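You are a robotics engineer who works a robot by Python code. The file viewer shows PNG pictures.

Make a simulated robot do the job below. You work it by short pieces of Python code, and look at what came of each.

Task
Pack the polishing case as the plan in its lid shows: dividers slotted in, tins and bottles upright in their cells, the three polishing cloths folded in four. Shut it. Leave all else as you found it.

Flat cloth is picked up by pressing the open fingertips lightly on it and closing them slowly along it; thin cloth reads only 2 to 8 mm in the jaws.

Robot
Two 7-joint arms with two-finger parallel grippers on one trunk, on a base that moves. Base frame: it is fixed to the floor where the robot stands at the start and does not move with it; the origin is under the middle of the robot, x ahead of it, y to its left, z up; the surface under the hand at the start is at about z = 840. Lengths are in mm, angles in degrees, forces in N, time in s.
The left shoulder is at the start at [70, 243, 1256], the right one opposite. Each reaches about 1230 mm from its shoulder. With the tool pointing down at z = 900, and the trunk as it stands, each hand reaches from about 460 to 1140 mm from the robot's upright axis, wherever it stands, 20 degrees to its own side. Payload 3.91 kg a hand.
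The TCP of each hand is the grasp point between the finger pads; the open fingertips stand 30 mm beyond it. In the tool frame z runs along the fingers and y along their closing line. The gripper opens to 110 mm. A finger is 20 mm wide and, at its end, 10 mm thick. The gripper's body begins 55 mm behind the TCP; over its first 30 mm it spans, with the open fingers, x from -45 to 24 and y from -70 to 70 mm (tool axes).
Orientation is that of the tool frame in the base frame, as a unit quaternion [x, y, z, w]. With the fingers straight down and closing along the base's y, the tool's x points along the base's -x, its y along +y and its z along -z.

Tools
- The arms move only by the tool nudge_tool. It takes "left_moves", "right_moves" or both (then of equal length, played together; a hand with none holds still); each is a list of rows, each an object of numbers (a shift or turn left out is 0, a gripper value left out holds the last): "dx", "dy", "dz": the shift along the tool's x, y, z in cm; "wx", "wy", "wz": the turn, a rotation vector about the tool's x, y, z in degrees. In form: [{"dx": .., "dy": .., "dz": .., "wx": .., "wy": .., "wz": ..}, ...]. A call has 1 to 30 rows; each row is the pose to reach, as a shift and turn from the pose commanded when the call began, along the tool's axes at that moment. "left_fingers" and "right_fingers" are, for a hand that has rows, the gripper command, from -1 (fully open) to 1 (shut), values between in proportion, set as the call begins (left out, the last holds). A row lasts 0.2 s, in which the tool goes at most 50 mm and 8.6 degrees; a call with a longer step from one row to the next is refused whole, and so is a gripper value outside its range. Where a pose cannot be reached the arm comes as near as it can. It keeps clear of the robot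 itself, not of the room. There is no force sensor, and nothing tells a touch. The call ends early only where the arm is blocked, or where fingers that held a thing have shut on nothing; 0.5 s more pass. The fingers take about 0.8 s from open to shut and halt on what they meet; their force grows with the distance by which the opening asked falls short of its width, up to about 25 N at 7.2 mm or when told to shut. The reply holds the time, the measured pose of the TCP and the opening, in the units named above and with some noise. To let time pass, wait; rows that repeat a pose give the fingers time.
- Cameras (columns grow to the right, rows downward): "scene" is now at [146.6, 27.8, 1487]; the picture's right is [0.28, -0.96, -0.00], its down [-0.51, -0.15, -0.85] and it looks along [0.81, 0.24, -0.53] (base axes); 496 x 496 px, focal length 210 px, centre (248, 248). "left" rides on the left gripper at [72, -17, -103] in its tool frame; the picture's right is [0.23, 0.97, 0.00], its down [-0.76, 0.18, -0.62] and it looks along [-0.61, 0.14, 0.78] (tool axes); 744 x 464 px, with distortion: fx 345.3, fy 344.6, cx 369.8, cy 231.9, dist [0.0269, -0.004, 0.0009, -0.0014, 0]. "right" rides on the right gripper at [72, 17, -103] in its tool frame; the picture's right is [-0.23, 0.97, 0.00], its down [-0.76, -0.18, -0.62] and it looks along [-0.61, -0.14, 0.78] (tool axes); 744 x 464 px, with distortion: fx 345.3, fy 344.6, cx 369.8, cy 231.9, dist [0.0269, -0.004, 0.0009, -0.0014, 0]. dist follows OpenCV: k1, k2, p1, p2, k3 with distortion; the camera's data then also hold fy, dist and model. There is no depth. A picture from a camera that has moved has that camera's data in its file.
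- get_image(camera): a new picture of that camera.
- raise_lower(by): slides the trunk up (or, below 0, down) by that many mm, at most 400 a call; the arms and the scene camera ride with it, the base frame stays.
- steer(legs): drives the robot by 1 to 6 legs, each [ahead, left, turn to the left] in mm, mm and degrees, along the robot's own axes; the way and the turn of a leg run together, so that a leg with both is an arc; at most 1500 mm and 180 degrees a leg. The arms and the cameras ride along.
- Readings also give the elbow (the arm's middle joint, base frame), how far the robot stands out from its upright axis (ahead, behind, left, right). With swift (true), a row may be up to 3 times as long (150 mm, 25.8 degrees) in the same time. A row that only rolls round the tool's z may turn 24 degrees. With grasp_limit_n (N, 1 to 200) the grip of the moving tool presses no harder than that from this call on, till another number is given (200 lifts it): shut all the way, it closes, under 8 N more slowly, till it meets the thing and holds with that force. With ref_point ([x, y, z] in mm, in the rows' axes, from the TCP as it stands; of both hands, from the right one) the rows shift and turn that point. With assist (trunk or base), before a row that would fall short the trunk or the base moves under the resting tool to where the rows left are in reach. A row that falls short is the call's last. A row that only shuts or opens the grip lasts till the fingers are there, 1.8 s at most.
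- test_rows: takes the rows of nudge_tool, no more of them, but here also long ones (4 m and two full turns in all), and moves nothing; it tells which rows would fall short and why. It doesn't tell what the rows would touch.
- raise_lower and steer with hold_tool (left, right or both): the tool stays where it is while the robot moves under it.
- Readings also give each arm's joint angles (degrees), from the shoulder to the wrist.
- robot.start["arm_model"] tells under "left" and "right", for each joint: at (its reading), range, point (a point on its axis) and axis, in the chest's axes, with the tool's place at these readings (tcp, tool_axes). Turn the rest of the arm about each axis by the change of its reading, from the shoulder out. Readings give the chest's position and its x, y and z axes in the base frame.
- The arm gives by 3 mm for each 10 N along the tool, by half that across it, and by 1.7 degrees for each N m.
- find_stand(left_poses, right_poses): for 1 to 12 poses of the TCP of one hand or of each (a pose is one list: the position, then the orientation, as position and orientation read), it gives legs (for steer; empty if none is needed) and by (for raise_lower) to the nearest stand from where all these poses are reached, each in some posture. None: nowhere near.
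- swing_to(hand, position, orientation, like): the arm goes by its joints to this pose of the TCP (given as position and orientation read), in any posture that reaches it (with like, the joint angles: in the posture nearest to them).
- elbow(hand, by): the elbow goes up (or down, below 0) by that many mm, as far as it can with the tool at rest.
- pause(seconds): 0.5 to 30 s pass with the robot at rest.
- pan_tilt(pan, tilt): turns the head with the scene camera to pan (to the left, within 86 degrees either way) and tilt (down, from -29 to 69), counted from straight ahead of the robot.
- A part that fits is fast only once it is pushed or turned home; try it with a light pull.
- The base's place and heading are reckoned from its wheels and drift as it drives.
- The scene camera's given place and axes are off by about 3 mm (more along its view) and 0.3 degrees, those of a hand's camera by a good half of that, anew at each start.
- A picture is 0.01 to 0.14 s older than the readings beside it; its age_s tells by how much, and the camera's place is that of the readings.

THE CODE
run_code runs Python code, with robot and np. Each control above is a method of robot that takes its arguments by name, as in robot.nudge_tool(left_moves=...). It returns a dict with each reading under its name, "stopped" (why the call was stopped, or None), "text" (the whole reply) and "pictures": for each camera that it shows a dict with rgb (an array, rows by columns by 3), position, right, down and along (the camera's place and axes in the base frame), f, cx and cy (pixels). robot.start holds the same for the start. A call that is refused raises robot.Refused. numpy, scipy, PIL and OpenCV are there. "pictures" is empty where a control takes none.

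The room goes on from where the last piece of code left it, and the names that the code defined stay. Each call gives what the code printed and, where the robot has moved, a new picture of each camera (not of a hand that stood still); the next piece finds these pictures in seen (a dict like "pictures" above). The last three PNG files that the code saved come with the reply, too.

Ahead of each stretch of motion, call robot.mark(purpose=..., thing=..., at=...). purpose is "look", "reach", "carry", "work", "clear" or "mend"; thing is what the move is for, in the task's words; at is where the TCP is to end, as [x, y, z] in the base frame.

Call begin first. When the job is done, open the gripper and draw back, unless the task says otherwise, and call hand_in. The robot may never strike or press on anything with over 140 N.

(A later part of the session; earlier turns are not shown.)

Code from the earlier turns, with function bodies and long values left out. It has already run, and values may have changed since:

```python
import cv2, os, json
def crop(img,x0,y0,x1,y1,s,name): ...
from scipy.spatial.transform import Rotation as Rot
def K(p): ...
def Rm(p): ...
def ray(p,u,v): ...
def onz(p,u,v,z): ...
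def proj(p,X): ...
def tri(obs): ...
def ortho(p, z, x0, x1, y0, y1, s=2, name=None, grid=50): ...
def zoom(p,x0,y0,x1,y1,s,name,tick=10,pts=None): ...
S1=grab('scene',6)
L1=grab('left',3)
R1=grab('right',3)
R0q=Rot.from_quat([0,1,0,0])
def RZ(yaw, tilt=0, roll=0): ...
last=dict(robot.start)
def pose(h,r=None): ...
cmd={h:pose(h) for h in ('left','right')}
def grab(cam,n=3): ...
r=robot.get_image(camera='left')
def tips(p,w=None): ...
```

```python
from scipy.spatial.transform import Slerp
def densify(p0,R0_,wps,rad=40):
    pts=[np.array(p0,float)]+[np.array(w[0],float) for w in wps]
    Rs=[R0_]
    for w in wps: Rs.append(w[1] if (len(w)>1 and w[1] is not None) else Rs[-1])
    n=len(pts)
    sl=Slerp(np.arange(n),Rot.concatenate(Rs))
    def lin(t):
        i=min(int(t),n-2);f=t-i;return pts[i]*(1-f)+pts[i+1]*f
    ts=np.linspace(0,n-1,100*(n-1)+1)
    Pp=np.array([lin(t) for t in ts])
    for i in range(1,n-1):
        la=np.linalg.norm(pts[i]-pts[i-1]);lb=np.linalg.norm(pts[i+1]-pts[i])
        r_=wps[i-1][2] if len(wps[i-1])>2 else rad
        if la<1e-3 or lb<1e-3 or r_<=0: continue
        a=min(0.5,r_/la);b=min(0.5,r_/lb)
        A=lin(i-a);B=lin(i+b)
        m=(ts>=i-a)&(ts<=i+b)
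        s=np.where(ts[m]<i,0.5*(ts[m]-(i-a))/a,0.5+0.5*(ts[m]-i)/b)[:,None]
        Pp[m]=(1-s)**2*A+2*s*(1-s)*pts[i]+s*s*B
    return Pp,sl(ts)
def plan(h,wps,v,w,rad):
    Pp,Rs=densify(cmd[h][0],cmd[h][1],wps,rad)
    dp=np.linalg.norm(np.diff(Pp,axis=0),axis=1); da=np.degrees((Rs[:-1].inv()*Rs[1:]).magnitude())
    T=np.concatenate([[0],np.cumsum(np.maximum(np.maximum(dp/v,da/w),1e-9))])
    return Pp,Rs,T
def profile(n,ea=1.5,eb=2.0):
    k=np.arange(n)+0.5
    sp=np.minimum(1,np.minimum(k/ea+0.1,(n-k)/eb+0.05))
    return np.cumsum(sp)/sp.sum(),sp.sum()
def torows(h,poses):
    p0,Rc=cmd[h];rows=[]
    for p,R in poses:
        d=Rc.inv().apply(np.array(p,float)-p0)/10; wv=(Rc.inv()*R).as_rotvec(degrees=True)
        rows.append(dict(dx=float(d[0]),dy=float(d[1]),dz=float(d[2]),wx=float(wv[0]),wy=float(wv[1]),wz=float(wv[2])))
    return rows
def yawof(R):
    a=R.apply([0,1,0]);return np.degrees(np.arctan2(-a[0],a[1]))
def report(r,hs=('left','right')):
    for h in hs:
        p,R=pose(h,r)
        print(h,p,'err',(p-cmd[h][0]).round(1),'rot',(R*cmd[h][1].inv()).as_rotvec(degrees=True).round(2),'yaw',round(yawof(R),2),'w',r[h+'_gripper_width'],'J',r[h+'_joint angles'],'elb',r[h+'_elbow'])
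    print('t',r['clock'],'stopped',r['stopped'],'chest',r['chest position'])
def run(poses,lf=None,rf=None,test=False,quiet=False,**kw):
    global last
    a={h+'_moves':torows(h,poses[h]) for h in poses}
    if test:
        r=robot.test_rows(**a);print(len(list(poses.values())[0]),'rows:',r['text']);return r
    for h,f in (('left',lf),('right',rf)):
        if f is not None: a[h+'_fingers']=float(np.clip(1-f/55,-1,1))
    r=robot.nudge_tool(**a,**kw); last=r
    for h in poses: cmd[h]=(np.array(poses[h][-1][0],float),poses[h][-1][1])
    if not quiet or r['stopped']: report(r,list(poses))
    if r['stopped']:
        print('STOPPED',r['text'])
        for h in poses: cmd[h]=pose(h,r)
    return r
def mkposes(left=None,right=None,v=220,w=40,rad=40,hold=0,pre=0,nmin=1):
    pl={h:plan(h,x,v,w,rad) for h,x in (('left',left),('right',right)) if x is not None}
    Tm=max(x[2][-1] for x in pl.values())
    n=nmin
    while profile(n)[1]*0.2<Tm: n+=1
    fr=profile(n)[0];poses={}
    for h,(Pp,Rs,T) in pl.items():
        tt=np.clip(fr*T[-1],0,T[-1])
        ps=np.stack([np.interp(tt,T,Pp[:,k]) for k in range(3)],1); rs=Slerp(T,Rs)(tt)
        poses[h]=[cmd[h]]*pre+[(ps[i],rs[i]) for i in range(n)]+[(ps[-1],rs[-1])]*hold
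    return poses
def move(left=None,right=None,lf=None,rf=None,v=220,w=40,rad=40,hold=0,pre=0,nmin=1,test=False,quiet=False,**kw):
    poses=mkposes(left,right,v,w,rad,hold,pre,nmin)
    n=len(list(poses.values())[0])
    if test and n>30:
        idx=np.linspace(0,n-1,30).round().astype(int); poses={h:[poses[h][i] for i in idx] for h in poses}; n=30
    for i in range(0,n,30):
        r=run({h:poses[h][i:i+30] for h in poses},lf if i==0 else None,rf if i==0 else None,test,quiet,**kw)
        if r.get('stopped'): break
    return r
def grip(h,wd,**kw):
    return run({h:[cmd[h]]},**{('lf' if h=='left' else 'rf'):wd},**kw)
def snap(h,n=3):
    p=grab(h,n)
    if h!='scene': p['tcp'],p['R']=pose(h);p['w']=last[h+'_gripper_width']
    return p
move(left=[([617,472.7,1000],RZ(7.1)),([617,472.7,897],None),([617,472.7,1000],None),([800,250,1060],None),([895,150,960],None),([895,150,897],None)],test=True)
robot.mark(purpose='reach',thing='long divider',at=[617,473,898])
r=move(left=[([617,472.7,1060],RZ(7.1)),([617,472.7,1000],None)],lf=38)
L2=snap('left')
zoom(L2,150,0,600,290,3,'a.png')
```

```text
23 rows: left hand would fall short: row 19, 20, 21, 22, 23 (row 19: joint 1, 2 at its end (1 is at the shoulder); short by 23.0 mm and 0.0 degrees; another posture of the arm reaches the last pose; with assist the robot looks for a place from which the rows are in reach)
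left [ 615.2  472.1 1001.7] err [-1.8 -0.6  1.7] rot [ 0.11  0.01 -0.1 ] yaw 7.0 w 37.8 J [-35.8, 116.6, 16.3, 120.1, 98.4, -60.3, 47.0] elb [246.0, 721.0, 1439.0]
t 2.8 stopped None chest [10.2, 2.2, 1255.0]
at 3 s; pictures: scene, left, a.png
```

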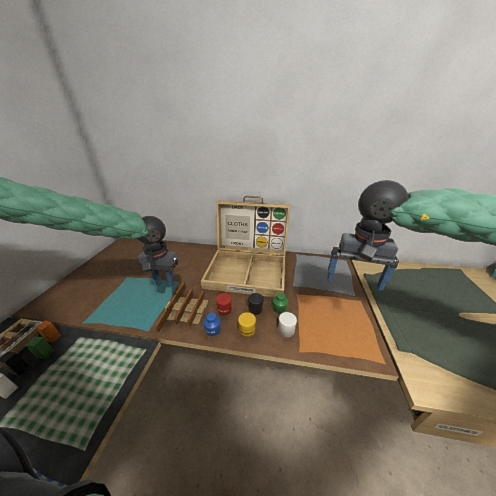

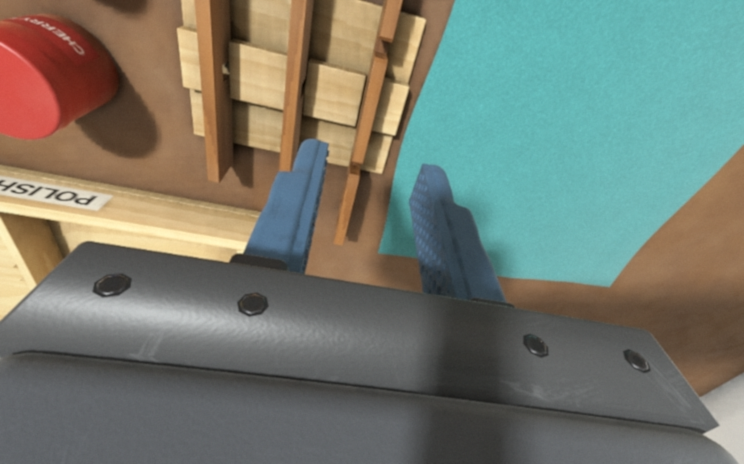

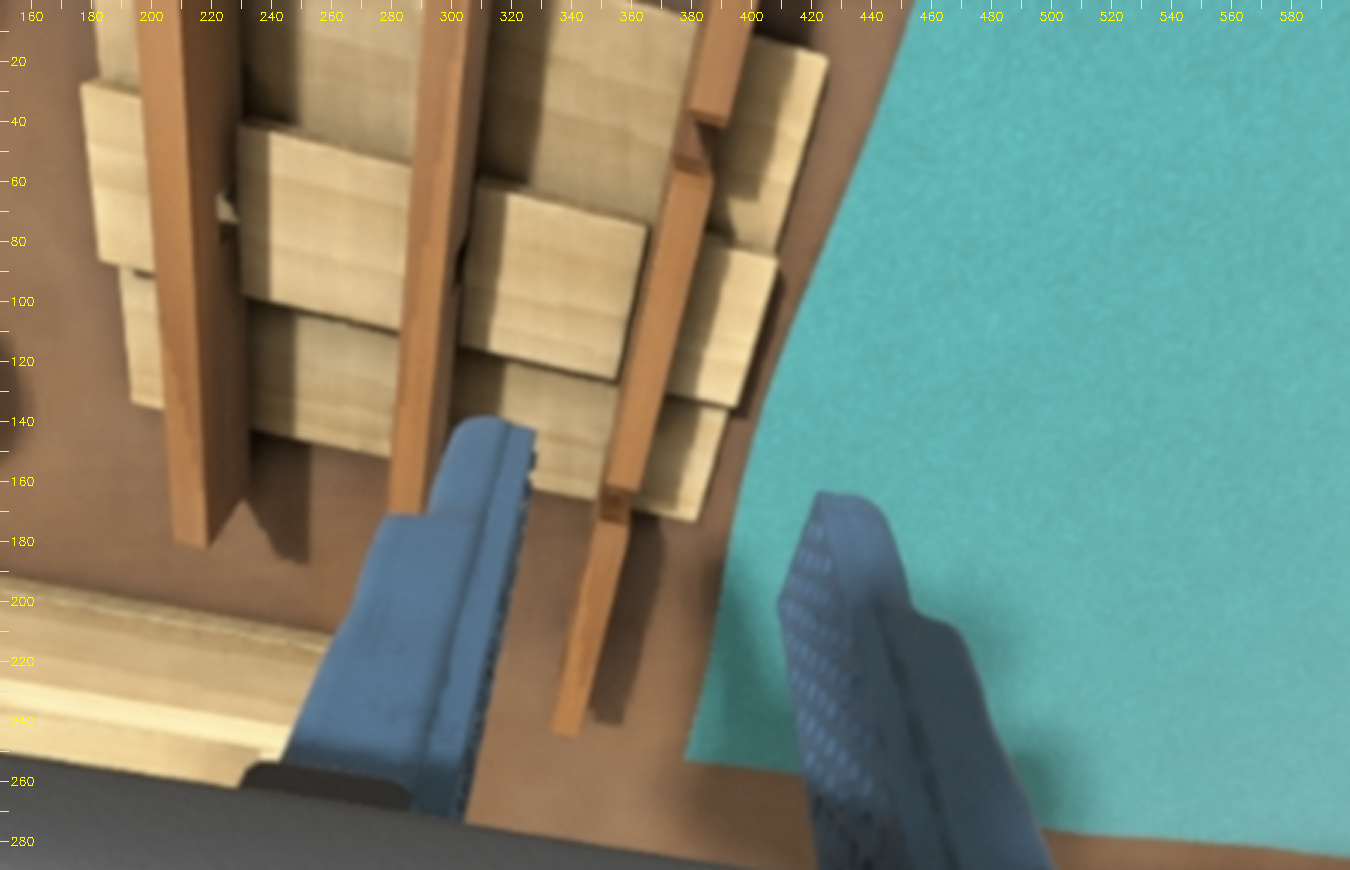

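```python
def T2(a,b): return tri([(L1,*a),(L2,*b)])
print('far end',T2((374.3,230.7),(337.7,244.5)))
print('n1a',T2((389,133.7),(386,40.5)))
print('n1b',T2((387.3,139.7),(380.3,56.5)))
print('n2a',T2((380.5,187.5),(356.5,162)))
print('n2b',T2((379.8,192),(353.7,173.5)))
print('s2 far',T2((309.5,204),(212.8,181.3)))
print('teal',T2((397.5,235.5),(377.7,253)))
print('rack base far-left',T2((394.5,190),(381.8,173.3)))
print('rack base near-left',T2((407.6,116.6),(425.6,18.8)))
print('rack base far-right',T2((296,180.8),(193,133.6)))
print('block near-left',T2((403.3,147.3),(408.8,85.7)))
print('block near-right',T2((293,135.8),(176.3,27.8)))
AM=robot.start['arm_model']
def fk(h,q,r=None):
    m=AM[h];r=r or last
    R=Rot.identity();t=np.zeros(3);pts=[];axs=[]
    for i in range(7):
        a=np.array(m['axis'][i]);a=a/np.linalg.norm(a);p=np.array(m['point'][i])
        pts.append(R.apply(p)+t);axs.append(R.apply(a))
        Ri=Rot.from_rotvec(a*np.radians(q[i]-m['at'][i]))
        t=t+R.apply(p-Ri.apply(p));R=R*Ri
    C=Rot.from_matrix(np.array(r['chest axes']).T);c=np.array(r['chest position'])
    return C.apply(R.apply(m['tcp'])+t)+c,C*R*Rot.from_matrix(np.array(m['tool_axes']).T),C.apply(pts)+c
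p,R,pts=fk('left',last['left_joint angles']);print(p,R.as_quat(),pts.round())
from scipy.optimize import least_squares
def ik(h,p,R,q0,ez=None,r=None):
    rg=np.array(AM[h]['range'])
    def f(q):
        a,B,pts=fk(h,q,r)
        res=list(a-p)+list((B*R.inv()).as_rotvec(degrees=True)*5)+list((q-q0)*0.01)
        if ez is not None: res.append((pts[3][2]-ez)*0.1)
        return res
    s=least_squares(f,np.clip(q0,rg[:,0]+.1,rg[:,1]-.1),bounds=(rg[:,0],rg[:,1]))
    return s.x.round(0),np.linalg.norm(s.fun[:6]).round(1),fk(h,s.x,r)[2][3].round()
for tgt,yw in (([617,473,898],7),([895,150,898],7),([630,424,898],7),([935,180,898],-83),([935,180,898],97)):
  q=np.array(last['left_joint angles'])
  for ez in (1400,1330,1260,1200,1140):
    q,e,el=ik('left',np.array(tgt),RZ(yw),q,ez);print(tgt,yw,q,e,el)
```

```text
far end (array([711.3, 482.2, 908.1]), [array([-0., -0.]), array([0., 0.])])
n1a (array([578.4, 469.7, 873.7]), [array([-0.2, -0. ]), array([0.4, 0.1])])
n1b (array([588. , 470. , 870.7]), [array([-0.2, -0. ]), array([0.5, 0.1])])
n2a (array([658.7, 478.6, 874. ]), [array([-0.3,  0. ]), array([ 0.5, -0. ])])
n2b (array([682.7, 483.8, 847. ]), [array([-0.5,  0.1]), array([ 0.9, -0.2])])
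s2 far (array([704.3, 383.9, 883.2]), [array([-0. ,  0.4]), array([ 0.1, -0.8])])
teal (array([758.8, 534.1, 848.2]), [array([-0.3,  0.2]), array([ 0.6, -0.2])])
rack base far-left (array([683.5, 509.2, 830. ]), [array([-0.1, -0. ]), array([0.1, 0.1])])
rack base near-left (array([563. , 492.9, 839.4]), [array([-0.2, -0.1]), array([0.4, 0.2])])
rack base far-right (array([690.5, 357.5, 850. ]), [array([-0.1,  0.3]), array([ 0.2, -0.6])])
block near-left (array([602.5, 497.8, 849.1]), [array([-0.3, -0.1]), array([0.6, 0.2])])
block near-right (array([619.7, 346.9, 853.5]), [array([-0.4,  0.5]), array([ 1., -1.])])
[ 608.39385305  470.08166937 1007.81494658] [-0.06074728  0.99814571  0.00129109  0.00363998] [[  71.  156. 1256.]
 [  71.  242. 1256.]
 [ 114.  387. 1315.]
 [ 248.  721. 1439.]
 [ 380.  659. 1365.]
 [ 607.  470. 1198.]
 [ 607.  470. 1143.]]
[617, 473, 898] 7 [-51. 119.  19. 116.  92. -51.  50.] 0.0 [ 305.  710. 1400.]
[617, 473, 898] 7 [-61. 111.  35. 116.  87. -61.  50.] 0.0 [ 270.  741. 1330.]
[617, 473, 898] 7 [-66. 109.  42. 116.  86. -64.  49.] 0.3 [ 261.  747. 1310.]
[617, 473, 898] 7 [-66. 108.  42. 116.  85. -64.  49.] 0.7 [ 261.  748. 1309.]
[617, 473, 898] 7 [-66. 108.  42. 116.  85. -64.  49.] 1.1 [ 260.  748. 1309.]
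[895, 150, 898] 7 [-66. 147.  41.  97. 109. -45.  56.] 111.9 [ 509.  517. 1420.]
[895, 150, 898] 7 [-66. 147.  41.  97. 109. -45.  56.] 111.9 [ 509.  517. 1420.]
[895, 150, 898] 7 [-66. 147.  41.  97. 109. -45.  56.] 111.9 [ 509.  517. 1420.]
[895, 150, 898] 7 [-66. 147.  41.  97. 109. -45.  56.] 111.9 [ 509.  517. 1420.]
[895, 150, 898] 7 [-66. 147.  41.  97. 109. -45.  56.] 111.9 [ 509.  517. 1420.]
[630, 424, 898] 7 [-56. 123.  25. 117.  92. -51.  55.] 0.0 [ 342.  689. 1400.]
[630, 424, 898] 7 [-66. 115.  41. 117.  87. -61.  55.] 0.0 [ 310.  723. 1331.]
[630, 424, 898] 7 [-66. 115.  41. 117.  87. -61.  55.] 0.4 [ 310.  723. 1331.]
[630, 424, 898] 7 [-66. 115.  41. 117.  87. -61.  55.] 0.8 [ 309.  724. 1330.]
[630, 424, 898] 7 [-66. 115.  41. 117.  87. -61.  55.] 1.2 [ 309.  724. 1330.]
[935, 180, 898] -83 [-66. 147.  40.  92. 112. -45. -39.] 119.8 [ 509.  517. 1419.]
[935, 180, 898] -83 [-66. 147.  40.  92. 112. -45. -39.] 119.8 [ 509.  517. 1419.]
[935, 180, 898] -83 [-66. 147.  40.  92. 112. -45. -39.] 119.8 [ 509.  517. 1419.]
[935, 180, 898] -83 [-66. 147.  40.  92. 112. -45. -39.] 119.8 [ 509.  517. 1419.]
[935, 180, 898] -83 [-66. 147.  40.  92. 112. -45. -39.] 119.8 [ 509.  517. 1419.]
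[935, 180, 898] 97 [-66. 147.  40.  92. 112. -45. 141.] 119.8 [ 509.  517. 1419.]
[935, 180, 898] 97 [-66. 147.  40.  92. 112. -45. 141.] 119.8 [ 509.  517. 1419.]
[935, 180, 898] 97 [-66. 147.  40.  92. 112. -45. 141.] 119.8 [ 509.  517. 1419.]
[935, 180, 898] 97 [-66. 147.  40.  92. 112. -45. 141.] 119.8 [ 509.  517. 1419.]
[935, 180, 898] 97 [-66. 147.  40.  92. 112. -45. 141.] 119.8 [ 509.  517. 1419.]
at 3 s; pictures: none, as the robot has not moved
```

```python
CAL={c:np.zeros(6) for c in ('left','right','scene')}
def corr(p,c=None,extra=None):
    c=CAL[p['cam']] if c is None else c
    if extra is not None: c=c+extra
    R=Rm(p);q=dict(p)
    q['position']=np.array(p['position'])+R.T@c[:3]
    R2=(R.T@Rot.from_rotvec(np.radians(c[3:])).as_matrix()).T
    q['right'],q['down'],q['along']=R2
    return q
SIG={'left':(1.6,0.2),'right':(1.6,0.2),'scene':(3.5,0.35)}
def bundle(params,obs,verbose=True,picsig=(0.5,0.08),extra=None):
    # params: name->(init,sigma); obs: (pic, fn(P)->xyz, (u,v), sigma_px)
    names=list(params);pics=[]
    for o in obs:
        if not any(o[0] is q for q in pics): pics.append(o[0])
    x0=np.array([params[n][0] for n in names]+[0]*18+[0]*(6*len(pics)),float)
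    sg=np.array([params[n][1] for n in names]+sum([[SIG[c][0]]*3+[SIG[c][1]]*3 for c in CAL],[])+([picsig[0]]*3+[picsig[1]]*3)*len(pics),float)
    N=len(names)
    def unpack(x):
        Pm=dict(zip(names,x[:N]));cal={c:x[N+6*i:N+6*i+6] for i,c in enumerate(CAL)}
        cp=[corr(p,cal[p['cam']],x[N+18+6*i:N+24+6*i]) for i,p in enumerate(pics)]
        cp0=[corr(p,cal[p['cam']]) for p in pics]
        return Pm,cal,cp,cp0
    idx=[[o[0] is q for q in pics].index(True) for o in obs]
    def f(x):
        Pm,cal,cp,cp0=unpack(x);res=[]
        for o,i in zip(obs,idx):
            p=cp0[i] if (len(o)>4 and o[4]=='tool') else cp[i]
            X=np.array(o[1](Pm),float)
            if X.ndim==2:
                a,b=proj_u(p,X);d=(b-a)/np.linalg.norm(b-a)
                q=und(p,o[2]);e=(q-a)@np.array([-d[1],d[0]]);res+= [e/o[3],0]
            else: res+=list((proj(p,X)[0]-o[2])/o[3])
        if extra: res+=list(extra(Pm))
        return np.concatenate([res,(x-x0)/sg])
    s=least_squares(f,x0,x_scale=sg.clip(max=5),loss='soft_l1',f_scale=2.5)
    Pm,cal,cp,_=unpack(s.x);sd=np.sqrt(np.diag(np.linalg.inv(s.jac.T@s.jac)))
    if verbose:
        print({n:(round(float(Pm[n]),2),round(float(sd[i]),2)) for i,n in enumerate(names) if not n.startswith('_')})
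        print({c:cal[c].round(2).tolist() for c in cal})
        rr=s.fun[:2*len(obs)].reshape(-1,2)
        print('rms',np.sqrt((rr**2).mean()).round(2),'big',[(i,obs[i][2],rr[i].round(1).tolist()) for i in range(len(obs)) if np.abs(rr[i]).max()>2.2])
    return Pm,cal
def und(p,uv):
    if 'dist' not in p: return np.array(uv,float)
    return cv2.undistortPoints(np.array([[uv]],float),K(p),np.array(p['dist'],float),P=K(p))[0,0]
def proj_u(p,X):
    c=(X-p['position'])@Rm(p).T; c=c@K(p).T; return c[:,:2]/c[:,2:]
def FR(x,y,yaw,a,b,z):
    c,s=np.cos(np.radians(yaw)),np.sin(np.radians(yaw));return np.array([x+c*a-s*b,y+s*a+c*b,z])
PAR=dict(gap=(1.5,2),ftz=(30,0.7),fhw=(10,0.7),zt=(840,5),
 lx=(617,20),ly=(473,20),lyaw=(7,3),ll=(225,20),lz=(884,10),ln=(39,5),lnw=(9,3),
 ax=(625,20),ay=(424,20),ayaw=(7,3),bx=(631,20),by=(375,20),byaw=(7,3),sl=(145,20))
OBS=[]
def tipobs(p,sx,sy,uv,s=0.8):
    # the tool's pose is taken from the camera's told pose so that reading noise cancels
    h=p['cam'];ref={'left':L1,'right':R1}[h]
    Rc=Rm(p).T@Rm(ref);
    OBS.append((p,lambda P,p=p,Rc=Rc,ref=ref:p['position']+Rc@(ref['tcp']-ref['position']+ref['R'].apply([sx*P['fhw'],sy*(p['w']/2+P['gap']),P['ftz']])),uv,s,'tool'))
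for p,sx,sy,uv in ((L1,1,-1,(235,121.7)),(L1,-1,-1,(235.7,165.5)),(L1,1,1,(501.7,180)),(L1,-1,1,(483,215.5)),(L2,1,-1,(328,142.7)),(L2,1,1,(422,163.7)),(L2,-1,1,(408.7,200))): tipobs(p,sx,sy,uv)
def free(name,X0,lst,zt=None):
    for k,c in enumerate('xyz'): PAR['_'+name+c]=(X0[k],100)
    for p,uv in lst:
        OBS.append((p,(lambda P:[P['_'+name+'x'],P['_'+name+'y'],P['_'+name+'z'] if zt is None else P['zt']+zt]),uv,0.5))
def LD(a): return lambda P:FR(P['lx'],P['ly'],P['lyaw'],a(P),0,P['lz'])
for p,a,uv in ((L1,lambda P:-P['ll']/2,(396.8,74)),(S1,lambda P:-P['ll']/2,(156.3,326)),(L1,lambda P:P['ll']/2,(374.3,230.7)),(L2,lambda P:P['ll']/2,(337.7,244.5)),(S1,lambda P:P['ll']/2,(183.3,281.3)),
  (L1,lambda P:-P['ln']-P['lnw']/2,(389,133.7)),(L2,lambda P:-P['ln']-P['lnw']/2,(386,40.5)),(L1,lambda P:-P['ln']+P['lnw']/2,(387.3,139.7)),(L2,lambda P:-P['ln']+P['lnw']/2,(380.3,56.5)),
  (L1,lambda P:P['ln']-P['lnw']/2,(380.5,187.5)),(L2,lambda P:P['ln']-P['lnw']/2,(356.5,162)),(L1,lambda P:P['ln']+P['lnw']/2,(379.8,192)),(L2,lambda P:P['ln']+P['lnw']/2,(353.7,173.5))):
    OBS.append((p,LD(a),uv,0.5))
for k,lst in (('a',((L1,-1,(351.5,105)),(S1,-1,(175.8,318.6)),(L1,1,(343.7,207)),(S1,1,(190.8,288.8)))),('b',((L1,-1,(309.8,100.7)),(S1,-1,(188.8,320.6)),(L1,1,(309.5,204)),(S1,1,(202.3,290.4)),(L2,1,(212.8,181.3))))):
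    for p,s,uv in lst: OBS.append((p,lambda P,k=k,s=s:FR(P[k+'x'],P[k+'y'],P[k+'yaw'],s*P['sl']/2,0,P['lz']),uv,0.5))
free('oc',(840,10,840),[(L1,(69.5,211)),(R1,(498,189.5)),(S1,(296.3,293.5))],1)
free('tc',(760,535,840),[(L1,(397.5,235.5)),(L2,(377.7,253)),(S1,(178.8,281.7))],1)
free('green',(743,68,905),[(L1,(61.7,190.3)),(R1,(575.5,134.3)),(S1,(280.6,295.2))])
free('blue',(574,284,905),[(L1,(229.7,106.3)),(S1,(211,315.8))])
free('yellow',(602,165,905),[(L1,(121.7,103)),(S1,(246.8,319))])
free('white',(649,32,905),[(R1,(541.5,37)),(S1,(287.4,318.4))])
free('black',(715,164,905),[(R1,(682,75.5)),(S1,(255.3,298))])
free('mw',(794,230,880),[(L1,(203,229)),(R1,(716.5,134.3)),(S1,(244.5,284))])
free('r1',(683,509,845),[(L1,(394.5,190)),(L2,(381.8,173.3))])
free('r2',(563,493,845),[(L1,(407.6,116.6)),(L2,(425.6,18.8))])
free('r3',(690,357,845),[(L1,(296,180.8)),(L2,(193,133.6))])
free('r4',(602,497,855),[(L1,(403.3,147.3)),(L2,(408.8,85.7))])
free('r5',(620,347,855),[(L1,(293,135.8)),(L2,(176.3,27.8))])
Pm,cal=bundle(PAR,OBS)
for n in ('green','blue','yellow','white','black','mw','r1','r2','r3','r4','r5'): print(n,[round(Pm['_'+n+c],1) for c in 'xyz'])
q0=np.array(last['left_joint angles'])
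for tgt,yw in (([780,260,1060],7),([895,150,898],7),([630,424,898],7),([935,180,898],-83),([935,180,898],97)):
  for seed in ([110,50,-100,110,98,-60,47],[110,50,-100,110,-80,60,-130]):
    q,e,el=ik('left',np.array(tgt),RZ(yw),np.array(seed),1300);print(tgt,yw,q,e,el)
```

```text
{'gap': (1.18, 0.28), 'ftz': (29.92, 0.65), 'fhw': (9.62, 0.15), 'zt': (838.8, 2.37), 'lx': (623.87, 0.96), 'ly': (473.54, 0.7), 'lyaw': (7.04, 0.18), 'll': (230.94, 1.3), 'lz': (878.36, 1.87), 'ln': (39.89, 0.31), 'lnw': (8.84, 0.31), 'ax': (630.1, 1.12), 'ay': (424.05, 0.81), 'ayaw': (6.99, 0.37), 'bx': (636.36, 1.11), 'by': (374.14, 0.78), 'byaw': (6.66, 0.3), 'sl': (150.04, 0.87)}
{'left': [-0.58, 0.95, 1.29, -0.16, -0.02, -0.12], 'right': [0.37, -0.42, -0.17, 0.03, 0.04, -0.02], 'scene': [-0.16, -1.44, -0.97, -0.2, 0.26, 0.16]}
rms 0.5 big [(13, (386, 40.5), [-2.9, -0.8])]
green [np.float64(743.8), np.float64(68.0), np.float64(907.1)]
blue [np.float64(577.8), np.float64(282.6), np.float64(909.9)]
yellow [np.float64(606.0), np.float64(163.1), np.float64(901.6)]
white [np.float64(646.2), np.float64(30.2), np.float64(900.3)]
black [np.float64(710.9), np.float64(160.3), np.float64(898.1)]
mw [np.float64(794.4), np.float64(229.5), np.float64(879.6)]
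r1 [np.float64(673.8), np.float64(503.9), np.float64(853.1)]
r2 [np.float64(564.8), np.float64(491.6), np.float64(844.3)]
r3 [np.float64(694.5), np.float64(357.0), np.float64(848.5)]
r4 [np.float64(602.9), np.float64(495.9), np.float64(856.4)]
r5 [np.float64(622.7), np.float64(346.7), np.float64(853.8)]
[780, 260, 1060] 7 [  98.   50. -101.  103.   94.  -84.   59.] 0.0 [ 447.  631. 1300.]
[780, 260, 1060] 7 [  98.   50. -101.  103.  -86.   84. -121.] 0.0 [ 447.  630. 1300.]
[895, 150, 898] 7 [  97.   27. -121.   80.  102.  -64.   55.] 0.0 [ 565.  461. 1300.]
[895, 150, 898] 7 [  97.   27. -121.   80.  -77.   64. -125.] 0.0 [ 565.  461. 1300.]
[630, 424, 898] 7 [ 107.   68. -130.  117.   85.  -65.   55.] 0.0 [ 298.  733. 1300.]
[630, 424, 898] 7 [ 107.   68. -130.  117.  -95.   65. -125.] 0.0 [ 298.  733. 1300.]
[935, 180, 898] -83 [  97.   26. -124.   73.  107.  -64.  -42.] 0.0 [ 570.  450. 1300.]
[935, 180, 898] -83 [ 111.   20. -147.   93. -100.   35. -172.] 141.8 [ 565.  406. 1409.]
[935, 180, 898] 97 [  97.   26. -124.   73.  107.  -64.  138.] 0.0 [ 570.  450. 1300.]
[935, 180, 898] 97 [  97.   26. -124.   73.  -73.   64.  -42.] 0.0 [ 570.  449. 1300.]
at 3 s; pictures: none, as the robot has not moved
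```

```python
CAL.update(cal)
def simswing(h,qa,qb,half=115):
    for s in np.linspace(0,1,11):
        p,R,pts=fk(h,qa+(np.array(qb)-qa)*s)
        print(round(s,1),p.round(),'z-axis',R.apply([0,0,1]).round(2),'ends',(p+R.apply([half,0,55])).round(),(p+R.apply([-half,0,55])).round(),'elb',pts[3].round())
for ez in (1300,1230):
    qb,e,el=ik('left',np.array([760,280,1070]),RZ(7),np.array([98,50,-101,103,94,-84,59]),ez);print(qb)
    simswing('left',q0,qb)
ortho(corr(L2),Pm['lz'],560,770,330,530,5,'a.png',grid=20);
```

```text
[  98.   53. -100.  105.   94.  -85.   59.]
0.0 [ 608.  470. 1008.] z-axis [ 0.01  0.   -1.  ] ends [495. 456. 952.] [723. 484. 954.] elb [ 248.  721. 1439.]
0.1 [ 591.  540. 1020.] z-axis [ 0.03 -0.01 -1.  ] ends [482. 507. 961.] [703. 572. 968.] elb [ 178.  749. 1417.]
0.2 [ 573.  581. 1012.] z-axis [ 0.05 -0.06 -1.  ] ends [471. 531. 955.] [681. 624. 960.] elb [ 128.  768. 1374.]
0.3 [567. 593. 992.] z-axis [ 0.06 -0.14 -0.99] ends [469. 530. 939.] [671. 640. 936.] elb [ 102.  780. 1317.]
0.4 [576. 577. 967.] z-axis [ 0.06 -0.22 -0.97] ends [480. 507. 921.] [678. 623. 907.] elb [ 104.  783. 1258.]
0.5 [600. 539. 949.] z-axis [ 0.04 -0.29 -0.96] ends [502. 467. 909.] [702. 579. 884.] elb [ 133.  779. 1207.]
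0.6 [634. 485. 944.] z-axis [ 0.01 -0.33 -0.95] ends [532. 418. 908.] [737. 517. 877.] elb [ 183.  766. 1173.]
0.7 [671. 425. 955.] z-axis [-0.02 -0.32 -0.95] ends [564. 367. 919.] [777. 447. 887.] elb [ 248.  747. 1163.]
0.8 [706. 366. 981.] z-axis [-0.04 -0.27 -0.96] ends [594. 321. 941.] [814. 382. 915.] elb [ 316.  721. 1181.]
0.9 [ 737.  317. 1019.] z-axis [-0.04 -0.16 -0.99] ends [622. 287. 973.] [847. 330. 957.] elb [ 378.  689. 1228.]
1.0 [ 763.  285. 1069.] z-axis [-0.   -0.01 -1.  ] ends [ 648.  269. 1015.] [ 876.  300. 1014.] elb [ 424.  652. 1298.]
[ 85.  53. -83. 105.  88. -94.  59.]
0.0 [ 608.  470. 1008.] z-axis [ 0.01  0.   -1.  ] ends [495. 456. 952.] [723. 484. 954.] elb [ 248.  721. 1439.]
0.1 [ 593.  537. 1021.] z-axis [ 0.03 -0.   -1.  ] ends [484. 506. 963.] [706. 568. 969.] elb [ 182.  748. 1416.]
0.2 [ 577.  579. 1017.] z-axis [ 0.04 -0.04 -1.  ] ends [474. 533. 959.] [686. 622. 965.] elb [ 134.  768. 1373.]
0.3 [ 570.  596. 1001.] z-axis [ 0.05 -0.09 -0.99] ends [470. 538. 946.] [675. 643. 946.] elb [ 107.  780. 1318.]
0.4 [576. 587. 979.] z-axis [ 0.04 -0.16 -0.99] ends [478. 522. 930.] [679. 635. 920.] elb [ 105.  783. 1259.]
0.5 [597. 558. 961.] z-axis [ 0.03 -0.22 -0.98] ends [498. 490. 917.] [699. 601. 898.] elb [ 128.  779. 1205.]
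0.6 [628. 511. 954.] z-axis [ 0.   -0.26 -0.97] ends [526. 447. 914.] [731. 547. 888.] elb [ 173.  767. 1165.]
0.7 [665. 454. 962.] z-axis [-0.02 -0.26 -0.97] ends [558. 398. 922.] [770. 483. 895.] elb [ 232.  748. 1144.]
0.8 [702. 394. 984.] z-axis [-0.04 -0.22 -0.98] ends [590. 349. 942.] [809. 415. 919.] elb [ 300.  722. 1147.]
0.9 [ 735.  335. 1021.] z-axis [-0.04 -0.13 -0.99] ends [620. 305. 974.] [845. 351. 959.] elb [ 367.  690. 1176.]
1.0 [ 762.  284. 1069.] z-axis [-0.01  0.   -1.  ] ends [ 647.  270. 1015.] [ 875.  299. 1013.] elb [ 425.  652. 1229.]
at 3 s; pictures: a.png
```

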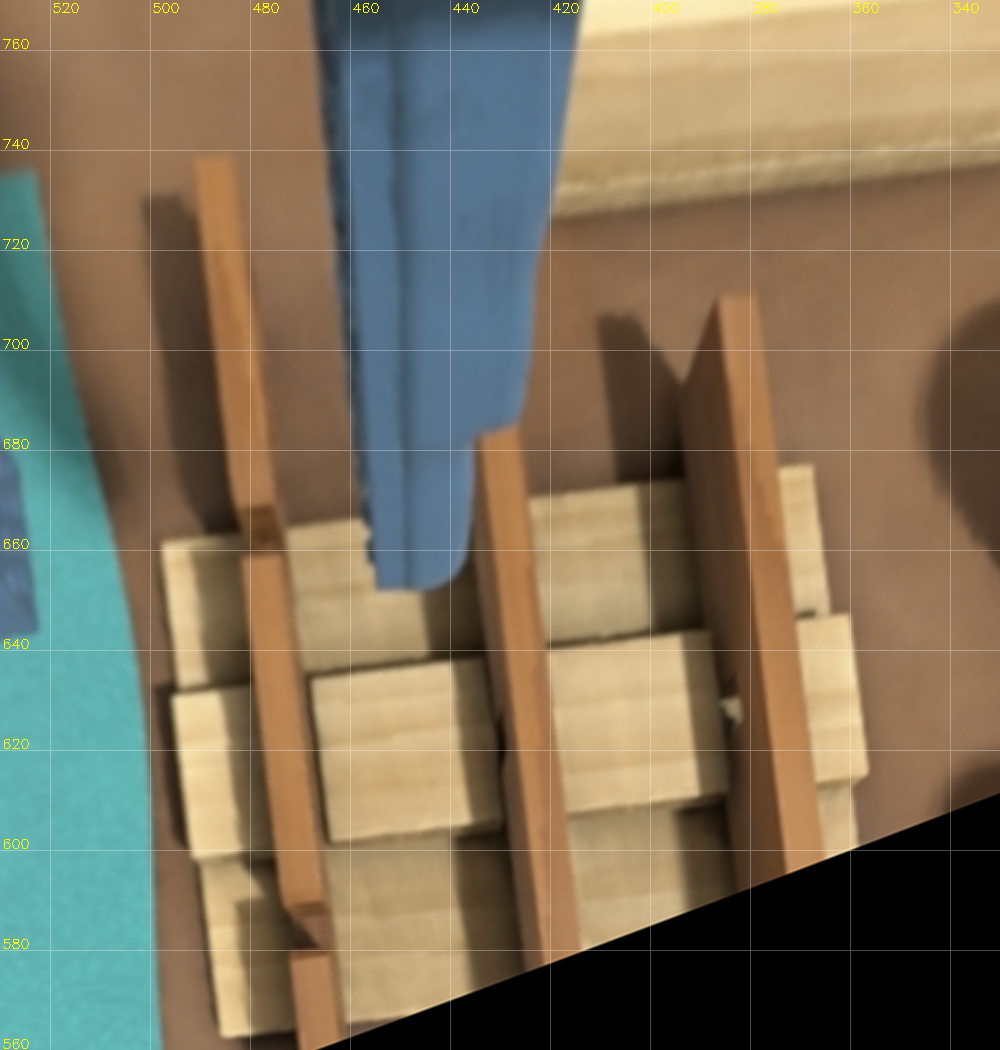

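```python
robot.mark(purpose='reach',thing='long divider',at=[624,473.5,894])
r=move(left=[([624.5,473.7,950],RZ(7.05)),([624.5,473.7,894],None)],v=150)
L3=snap('left')
pts=[FR(Pm['lx'],Pm['ly'],Pm['lyaw'],a,b,Pm['lz']) for a in (-44.3,-35.5,0,35.5,44.3) for b in (-3.5,3.5)]
zoom(corr(L3),200,0,560,300,3,'a.png',pts=pts)
```

```text
left [623.  472.8 895.8] err [-1.5 -0.9  1.8] rot [ 0.11  0.01 -0.17] yaw 6.88 w 37.8 J [-49.4, 120.2, 17.5, 116.5, 92.8, -49.7, 50.2] elb [307.0, 704.0, 1412.0]
t 4.4 stopped None chest [10.9, 2.1, 1255.0]
at 4 s; pictures: scene, left, a.png
```

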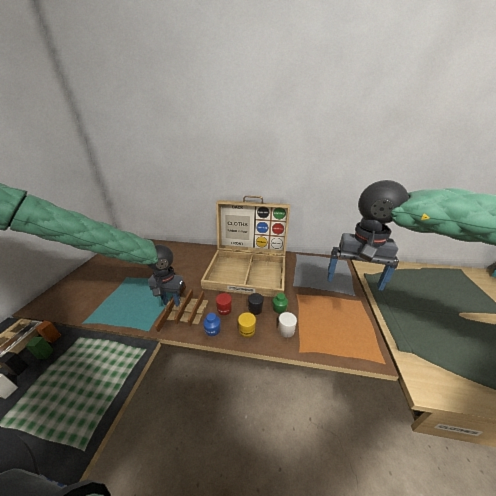

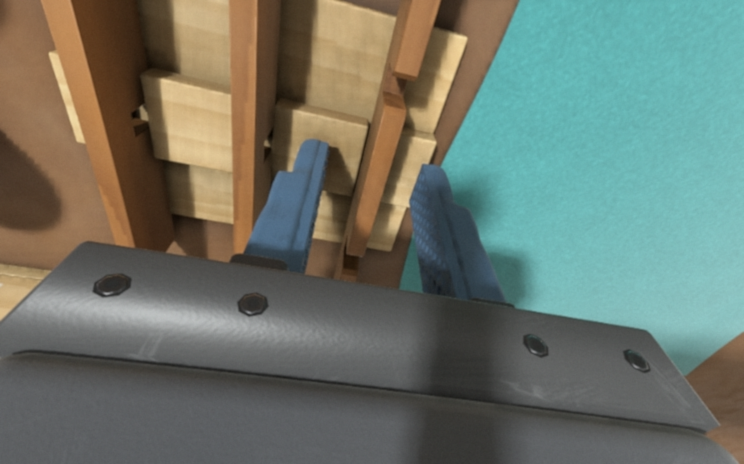

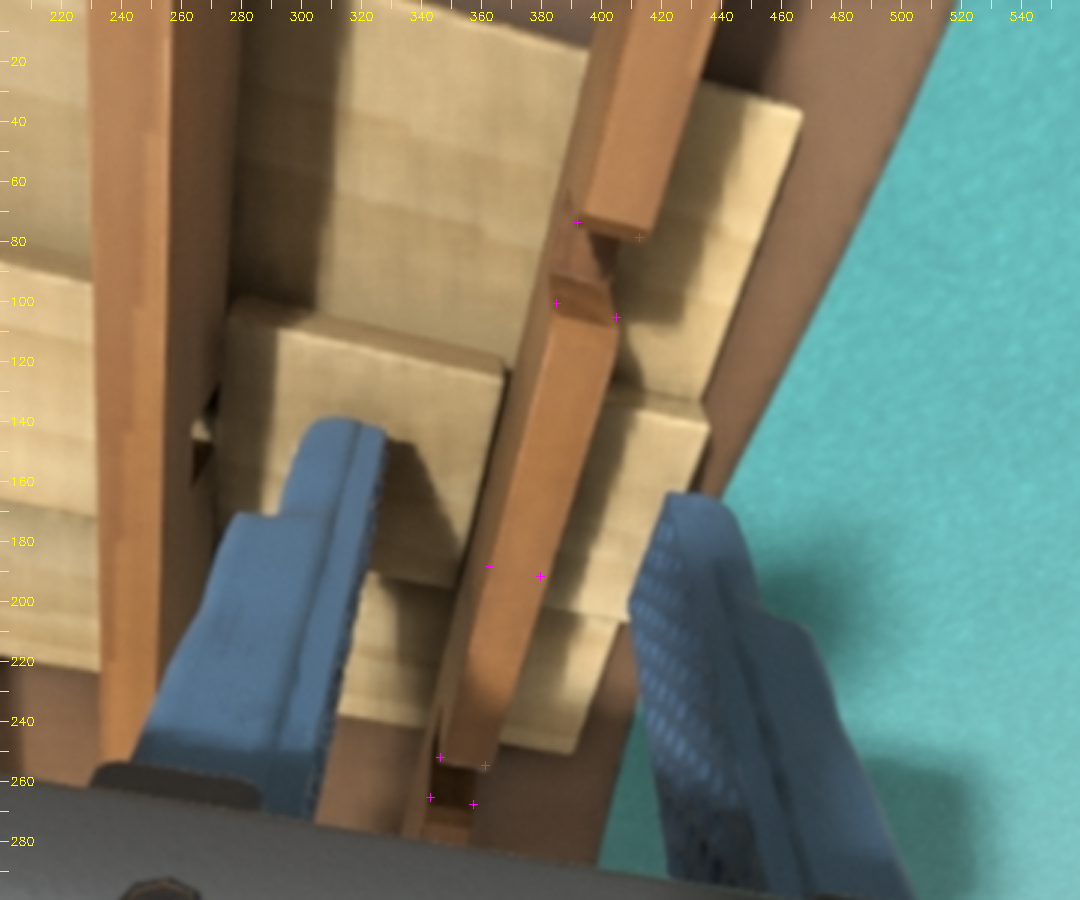

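```python
cmd['left']=pose('left')
r=grip('left',0)
L4=snap('left')
robot.mark(purpose='carry',thing='long divider',at=[893,150,896])
p=cmd['left'][0]
r=move(left=[(p+[0,0,45],None),([625,470,1080],None)],v=200)
L5=snap('left')
zoom(corr(L4),260,0,500,300,4,'a.png')
zoom(corr(L5),260,0,500,300,4,'b.png')
```

```text
left [623.3 473.3 895.8] err [0.3 0.5 0. ] rot [-0.12  0.11  0.  ] yaw 6.88 w 6.8 J [-49.5, 120.2, 17.5, 116.4, 93.0, -49.8, 49.9] elb [307.0, 704.0, 1412.0]
t 5.2 stopped None chest [10.8, 2.1, 1255.0]
left [ 625.6  470.8 1080.3] err [0.6 0.8 0.3] rot [-0.01  0.11  0.  ] yaw 6.88 w 6.8 J [-29.2, 116.6, 18.1, 119.3, 104.3, -67.3, 44.3] elb [224.0, 721.0, 1460.0]
t 7.1 stopped None chest [10.2, 2.3, 1255.4]
at 7 s; pictures: scene, left, a.png, b.png
```

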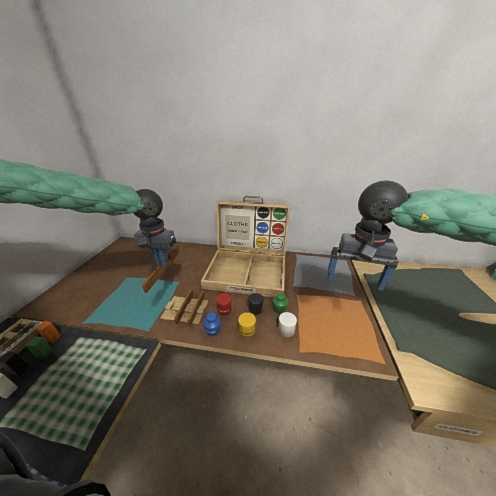

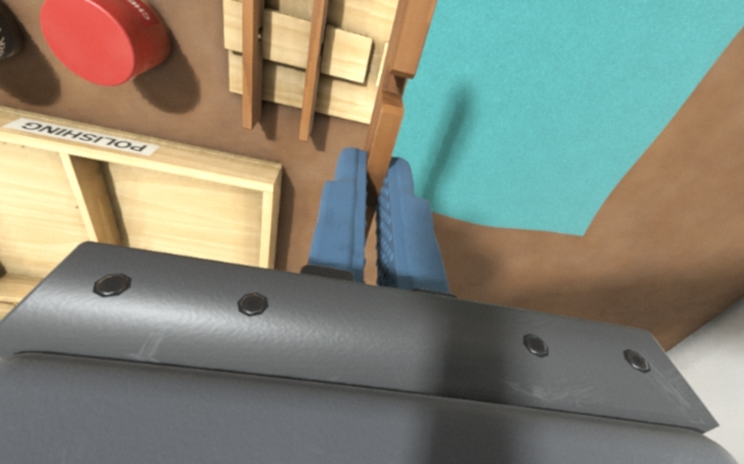

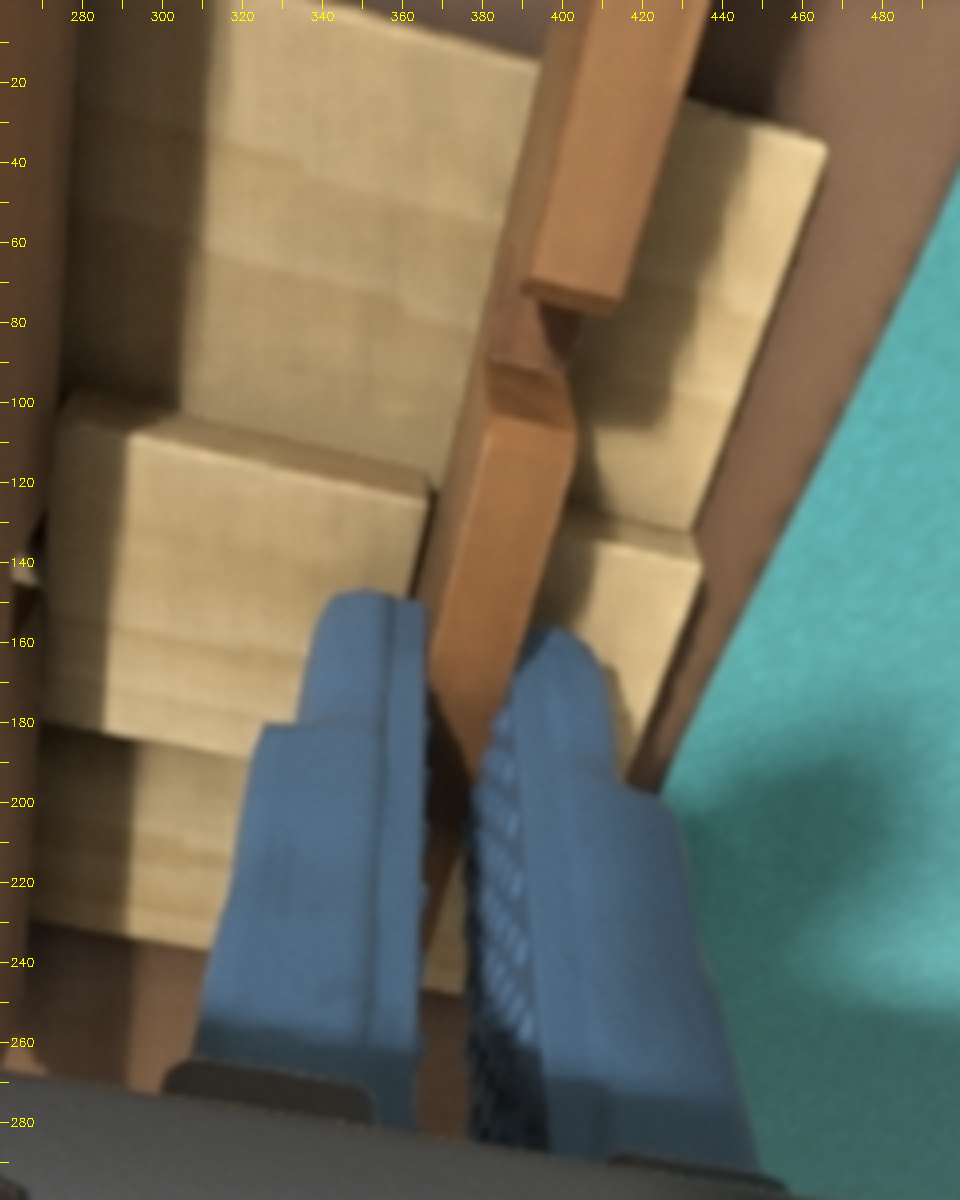

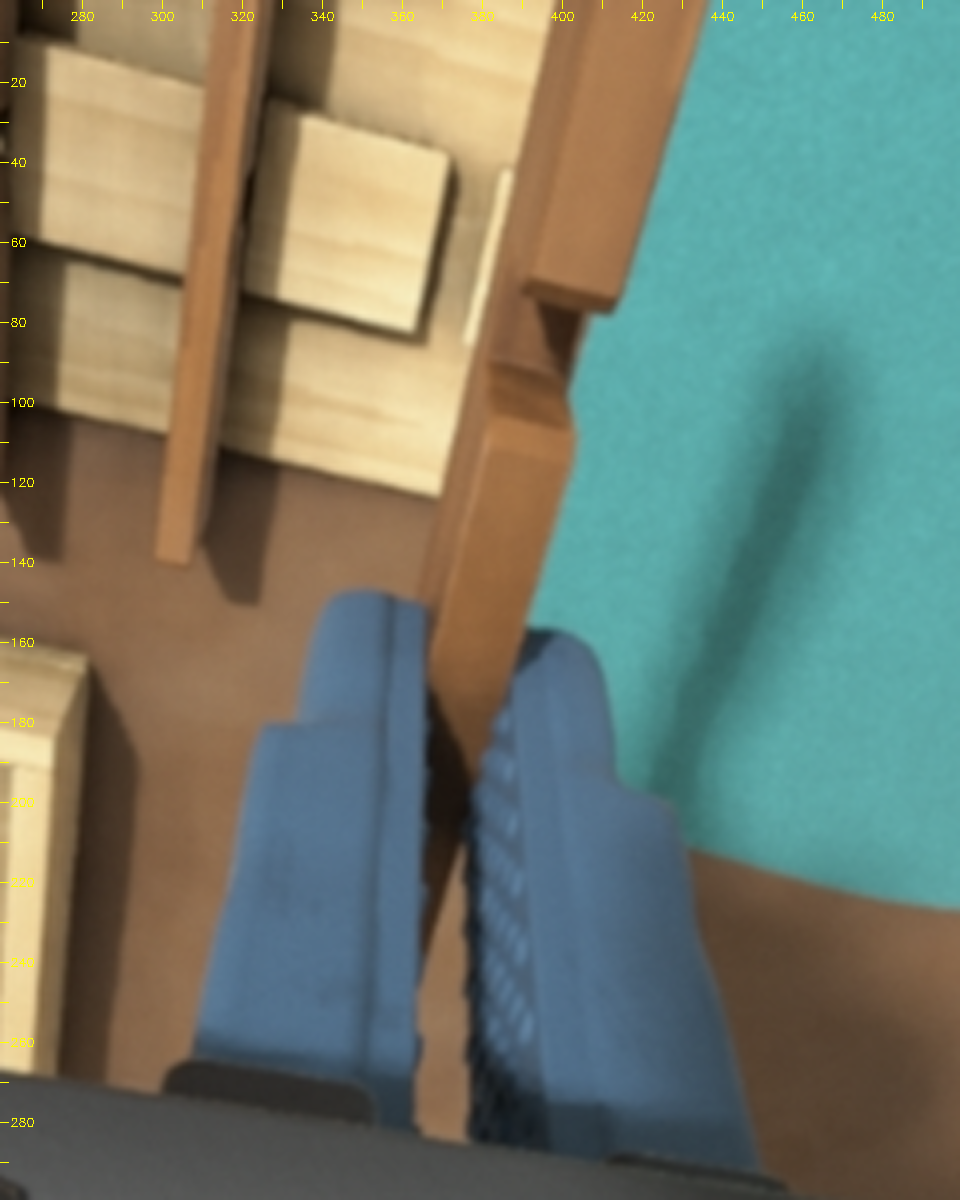

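```python
def swing(h,p,R,like=None):
    global last
    kw=dict(like=[float(x) for x in like]) if like is not None else {}
    r=robot.swing_to(hand=h,position=[float(x) for x in p],orientation=[float(x) for x in R.as_quat()],**kw); last=r
    cmd[h]=(np.array(p,float),R); report(r,[h]); 
    return r
qb,e,el=ik('left',np.array([805,245,1090]),RZ(7),np.array([98,50,-101,103,94,-84,59]),1260);print(qb)
r=swing('left',[805,245,1090],RZ(7),qb)
print(r['text'])
L6=snap('left');S2=snap('scene')
zoom(corr(L6),100,0,460,300,4,'a.png')
```

```text
[ 90.  47. -88.  99.  91. -92.  59.]
Traceback (most recent call last):
  File "code12", line 9, in <module>
    r=swing('left',[805,245,1090],RZ(7),qb)
  File "code12", line 5, in swing
    r=robot.swing_to(hand=h,position=[float(x) for x in p],orientation=[float(x) for x in R.as_quat()],**kw); last=r
Refused: it found no way there; nothing moved
at 7 s; pictures: scene
```

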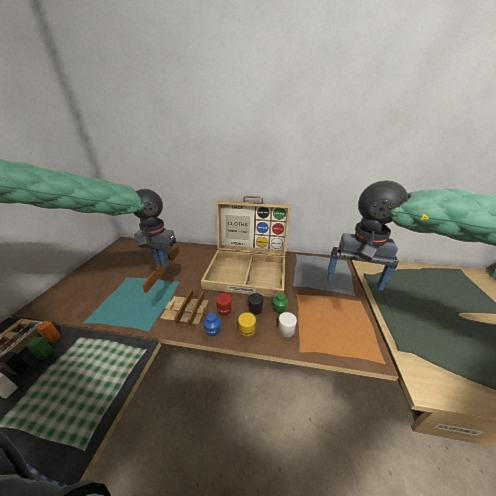

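```python
q0=np.array(last['left_joint angles']);p0=fk('left',q0)[0]
def swingstat(h,qa,qb):
    ps=np.array([fk(h,qa+(np.array(qb)-qa)*s)[0] for s in np.linspace(0,1,21)])
    d=(ps[-1]-ps[0]);d/=np.linalg.norm(d);e=ps-ps[0];dev=np.linalg.norm(e-np.outer(e@d,d),axis=1).max()
    return round(min(ps[0,2],ps[-1,2])-ps[:,2].min()),round(dev),round(ps[:,2].min())
for tgt in ([805,245,1090],[805,245,1150],[760,300,1120],[700,380,1120],[805,245,1030],[700,380,1060]):
    for ez in (1340,1260,1180,1100,1040):
        qb,e,el=ik('left',np.array(tgt),RZ(7),np.array([98,50,-101,103,94,-84,59]),ez)
        print(tgt,qb,e,el,swingstat('left',q0,qb))
```

```text
[805, 245, 1090] [ 104.   46. -106.   99.   98.  -82.   58.] 0.0 [ 464.  607. 1340.] (118, 125, 968)
[805, 245, 1090] [ 90.  47. -88.  99.  91. -92.  59.] 0.0 [ 467.  613. 1260.] (110, 123, 974)
[805, 245, 1090] [  77.   45.  -70.   99.   83. -102.   58.] 0.0 [ 469.  603. 1180.] (105, 122, 979)
[805, 245, 1090] [  66.   41.  -53.   99.   74. -112.   56.] 0.0 [ 472.  573. 1100.] (99, 123, 986)
[805, 245, 1090] [  63.   39.  -49.   99.   71. -115.   55.] 0.7 [ 472.  561. 1079.] (104, 127, 981)
[805, 245, 1150] [103.  46. -99.  98.  99. -89.  58.] 0.0 [ 462.  609. 1340.] (89, 105, 996)
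[805, 245, 1150] [ 90.  46. -81.  98.  91. -99.  59.] 0.0 [ 471.  609. 1260.] (78, 101, 1007)
[805, 245, 1150] [  77.   43.  -63.   98.   83. -109.   58.] 0.0 [ 480.  591. 1180.] (75, 102, 1011)
[805, 245, 1150] [  71.   41.  -53.   98.   78. -115.   57.] 0.6 [ 485.  571. 1135.] (67, 101, 1019)
[805, 245, 1150] [  71.   40.  -53.   98.   78. -115.   57.] 1.6 [ 485.  571. 1133.] (69, 102, 1016)
[760, 300, 1120] [ 105.   54. -104.  105.   98.  -86.   57.] 0.0 [ 410.  657. 1340.] (85, 90, 1001)
[760, 300, 1120] [ 90.  54. -84. 105.  92. -96.  58.] 0.0 [ 416.  661. 1260.] (71, 80, 1015)
[760, 300, 1120] [  75.   52.  -65.  105.   85. -105.   57.] 0.0 [ 424.  647. 1180.] (67, 81, 1019)
[760, 300, 1120] [  64.   47.  -48.  105.   77. -115.   56.] 0.1 [ 432.  619. 1106.] (59, 80, 1026)
[760, 300, 1120] [  64.   47.  -48.  105.   77. -115.   56.] 1.1 [ 431.  618. 1104.] (59, 80, 1026)
[700, 380, 1120] [ 111.   64. -110.  112.   98.  -86.   53.] 0.0 [ 327.  713. 1340.] (62, 58, 1023)
[700, 380, 1120] [ 90.  65. -84. 112.  92. -96.  54.] 0.0 [ 333.  717. 1260.] (43, 54, 1042)
[700, 380, 1120] [  71.   62.  -60.  112.   86. -105.   54.] 0.0 [ 343.  706. 1180.] (32, 56, 1053)
[700, 380, 1120] [  57.   56.  -41.  112.   80. -115.   53.] 0.1 [ 355.  679. 1105.] (30, 54, 1056)
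[700, 380, 1120] [  57.   56.  -41.  112.   80. -115.   52.] 1.1 [ 355.  679. 1103.] (30, 54, 1056)
[805, 245, 1030] [ 104.   45. -113.   99.   98.  -76.   58.] 0.0 [ 471.  598. 1340.] (102, 150, 930)
[805, 245, 1030] [ 91.  47. -95.  99.  90. -85.  59.] 0.0 [ 467.  613. 1260.] (91, 147, 941)
[805, 245, 1030] [ 78.  46. -77.  99.  82. -95.  58.] 0.0 [ 464.  609. 1180.] (85, 146, 949)
[805, 245, 1030] [  66.   43.  -60.   99.   74. -105.   56.] 0.0 [ 460.  587. 1100.] (81, 148, 952)
[805, 245, 1030] [  58.   38.  -47.   99.   67. -113.   53.] 0.0 [ 457.  557. 1040.] (86, 149, 953)
[700, 380, 1060] [ 111.   63. -117.  112.   96.  -79.   53.] 0.0 [ 334.  709. 1340.] (73, 108, 984)
[700, 380, 1060] [ 91.  65. -92. 112.  90. -89.  54.] 0.0 [ 331.  718. 1260.] (56, 96, 1003)
[700, 380, 1060] [ 71.  64. -67. 112.  84. -98.  53.] 0.0 [ 332.  712. 1180.] (44, 88, 1017)
[700, 380, 1060] [  55.   58.  -46.  112.   78. -108.   52.] 0.0 [ 336.  689. 1100.] (41, 85, 1019)
[700, 380, 1060] [  47.   54.  -35.  112.   73. -115.   50.] 0.1 [ 341.  665. 1049.] (38, 93, 1017)
at 7 s; pictures: none, as the robot has not moved
```

```python
qb,e,el=ik('left',np.array([705,375,1120]),RZ(7),np.array([80,64,-72,112,89,-100,54]),1210);print(qb,swingstat('left',q0,qb))
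robot.mark(purpose='carry',thing='long divider',at=[893,150,896])
r=swing('left',[705,375,1120],RZ(7),qb)
L6=snap('left')
move(left=[([805,245,1090],None),([895,150,960],None),([895,150,896],None)],test=True)
r=move(left=[([805,245,1090],RZ(7))])
L7=snap('left');S2=snap('scene')
zoom(corr(L7),100,0,460,300,4,'a.png')
zoom(corr(L6),0,0,400,290,3,'b.png')
```

```text
[  78.   63.  -69.  111.   88. -102.   54.] (38, 60, 1048)
left [ 705.2  375.6 1120.6] err [0.2 0.6 0.6] rot [0.1  0.24 0.34] yaw 7.34 w 6.8 J [76.4, 63.1, -66.2, 112.5, 88.4, -103.0, 55.1] elb [340.0, 710.0, 1206.0]
t 15.0 stopped None chest [11.3, 1.7, 1255.0]
11 rows: every row is in reach
left [ 804.9  244.8 1090.6] err [-0.1 -0.2  0.6] rot [0.11 0.12 0.34] yaw 7.34 w 6.8 J [77.7, 45.9, -69.5, 100.4, 83.1, -102.7, 59.4] elb [465.0, 607.0, 1182.0]
t 16.6 stopped None chest [12.6, 0.5, 1254.6]
at 17 s; pictures: scene, left, a.png, b.png
```

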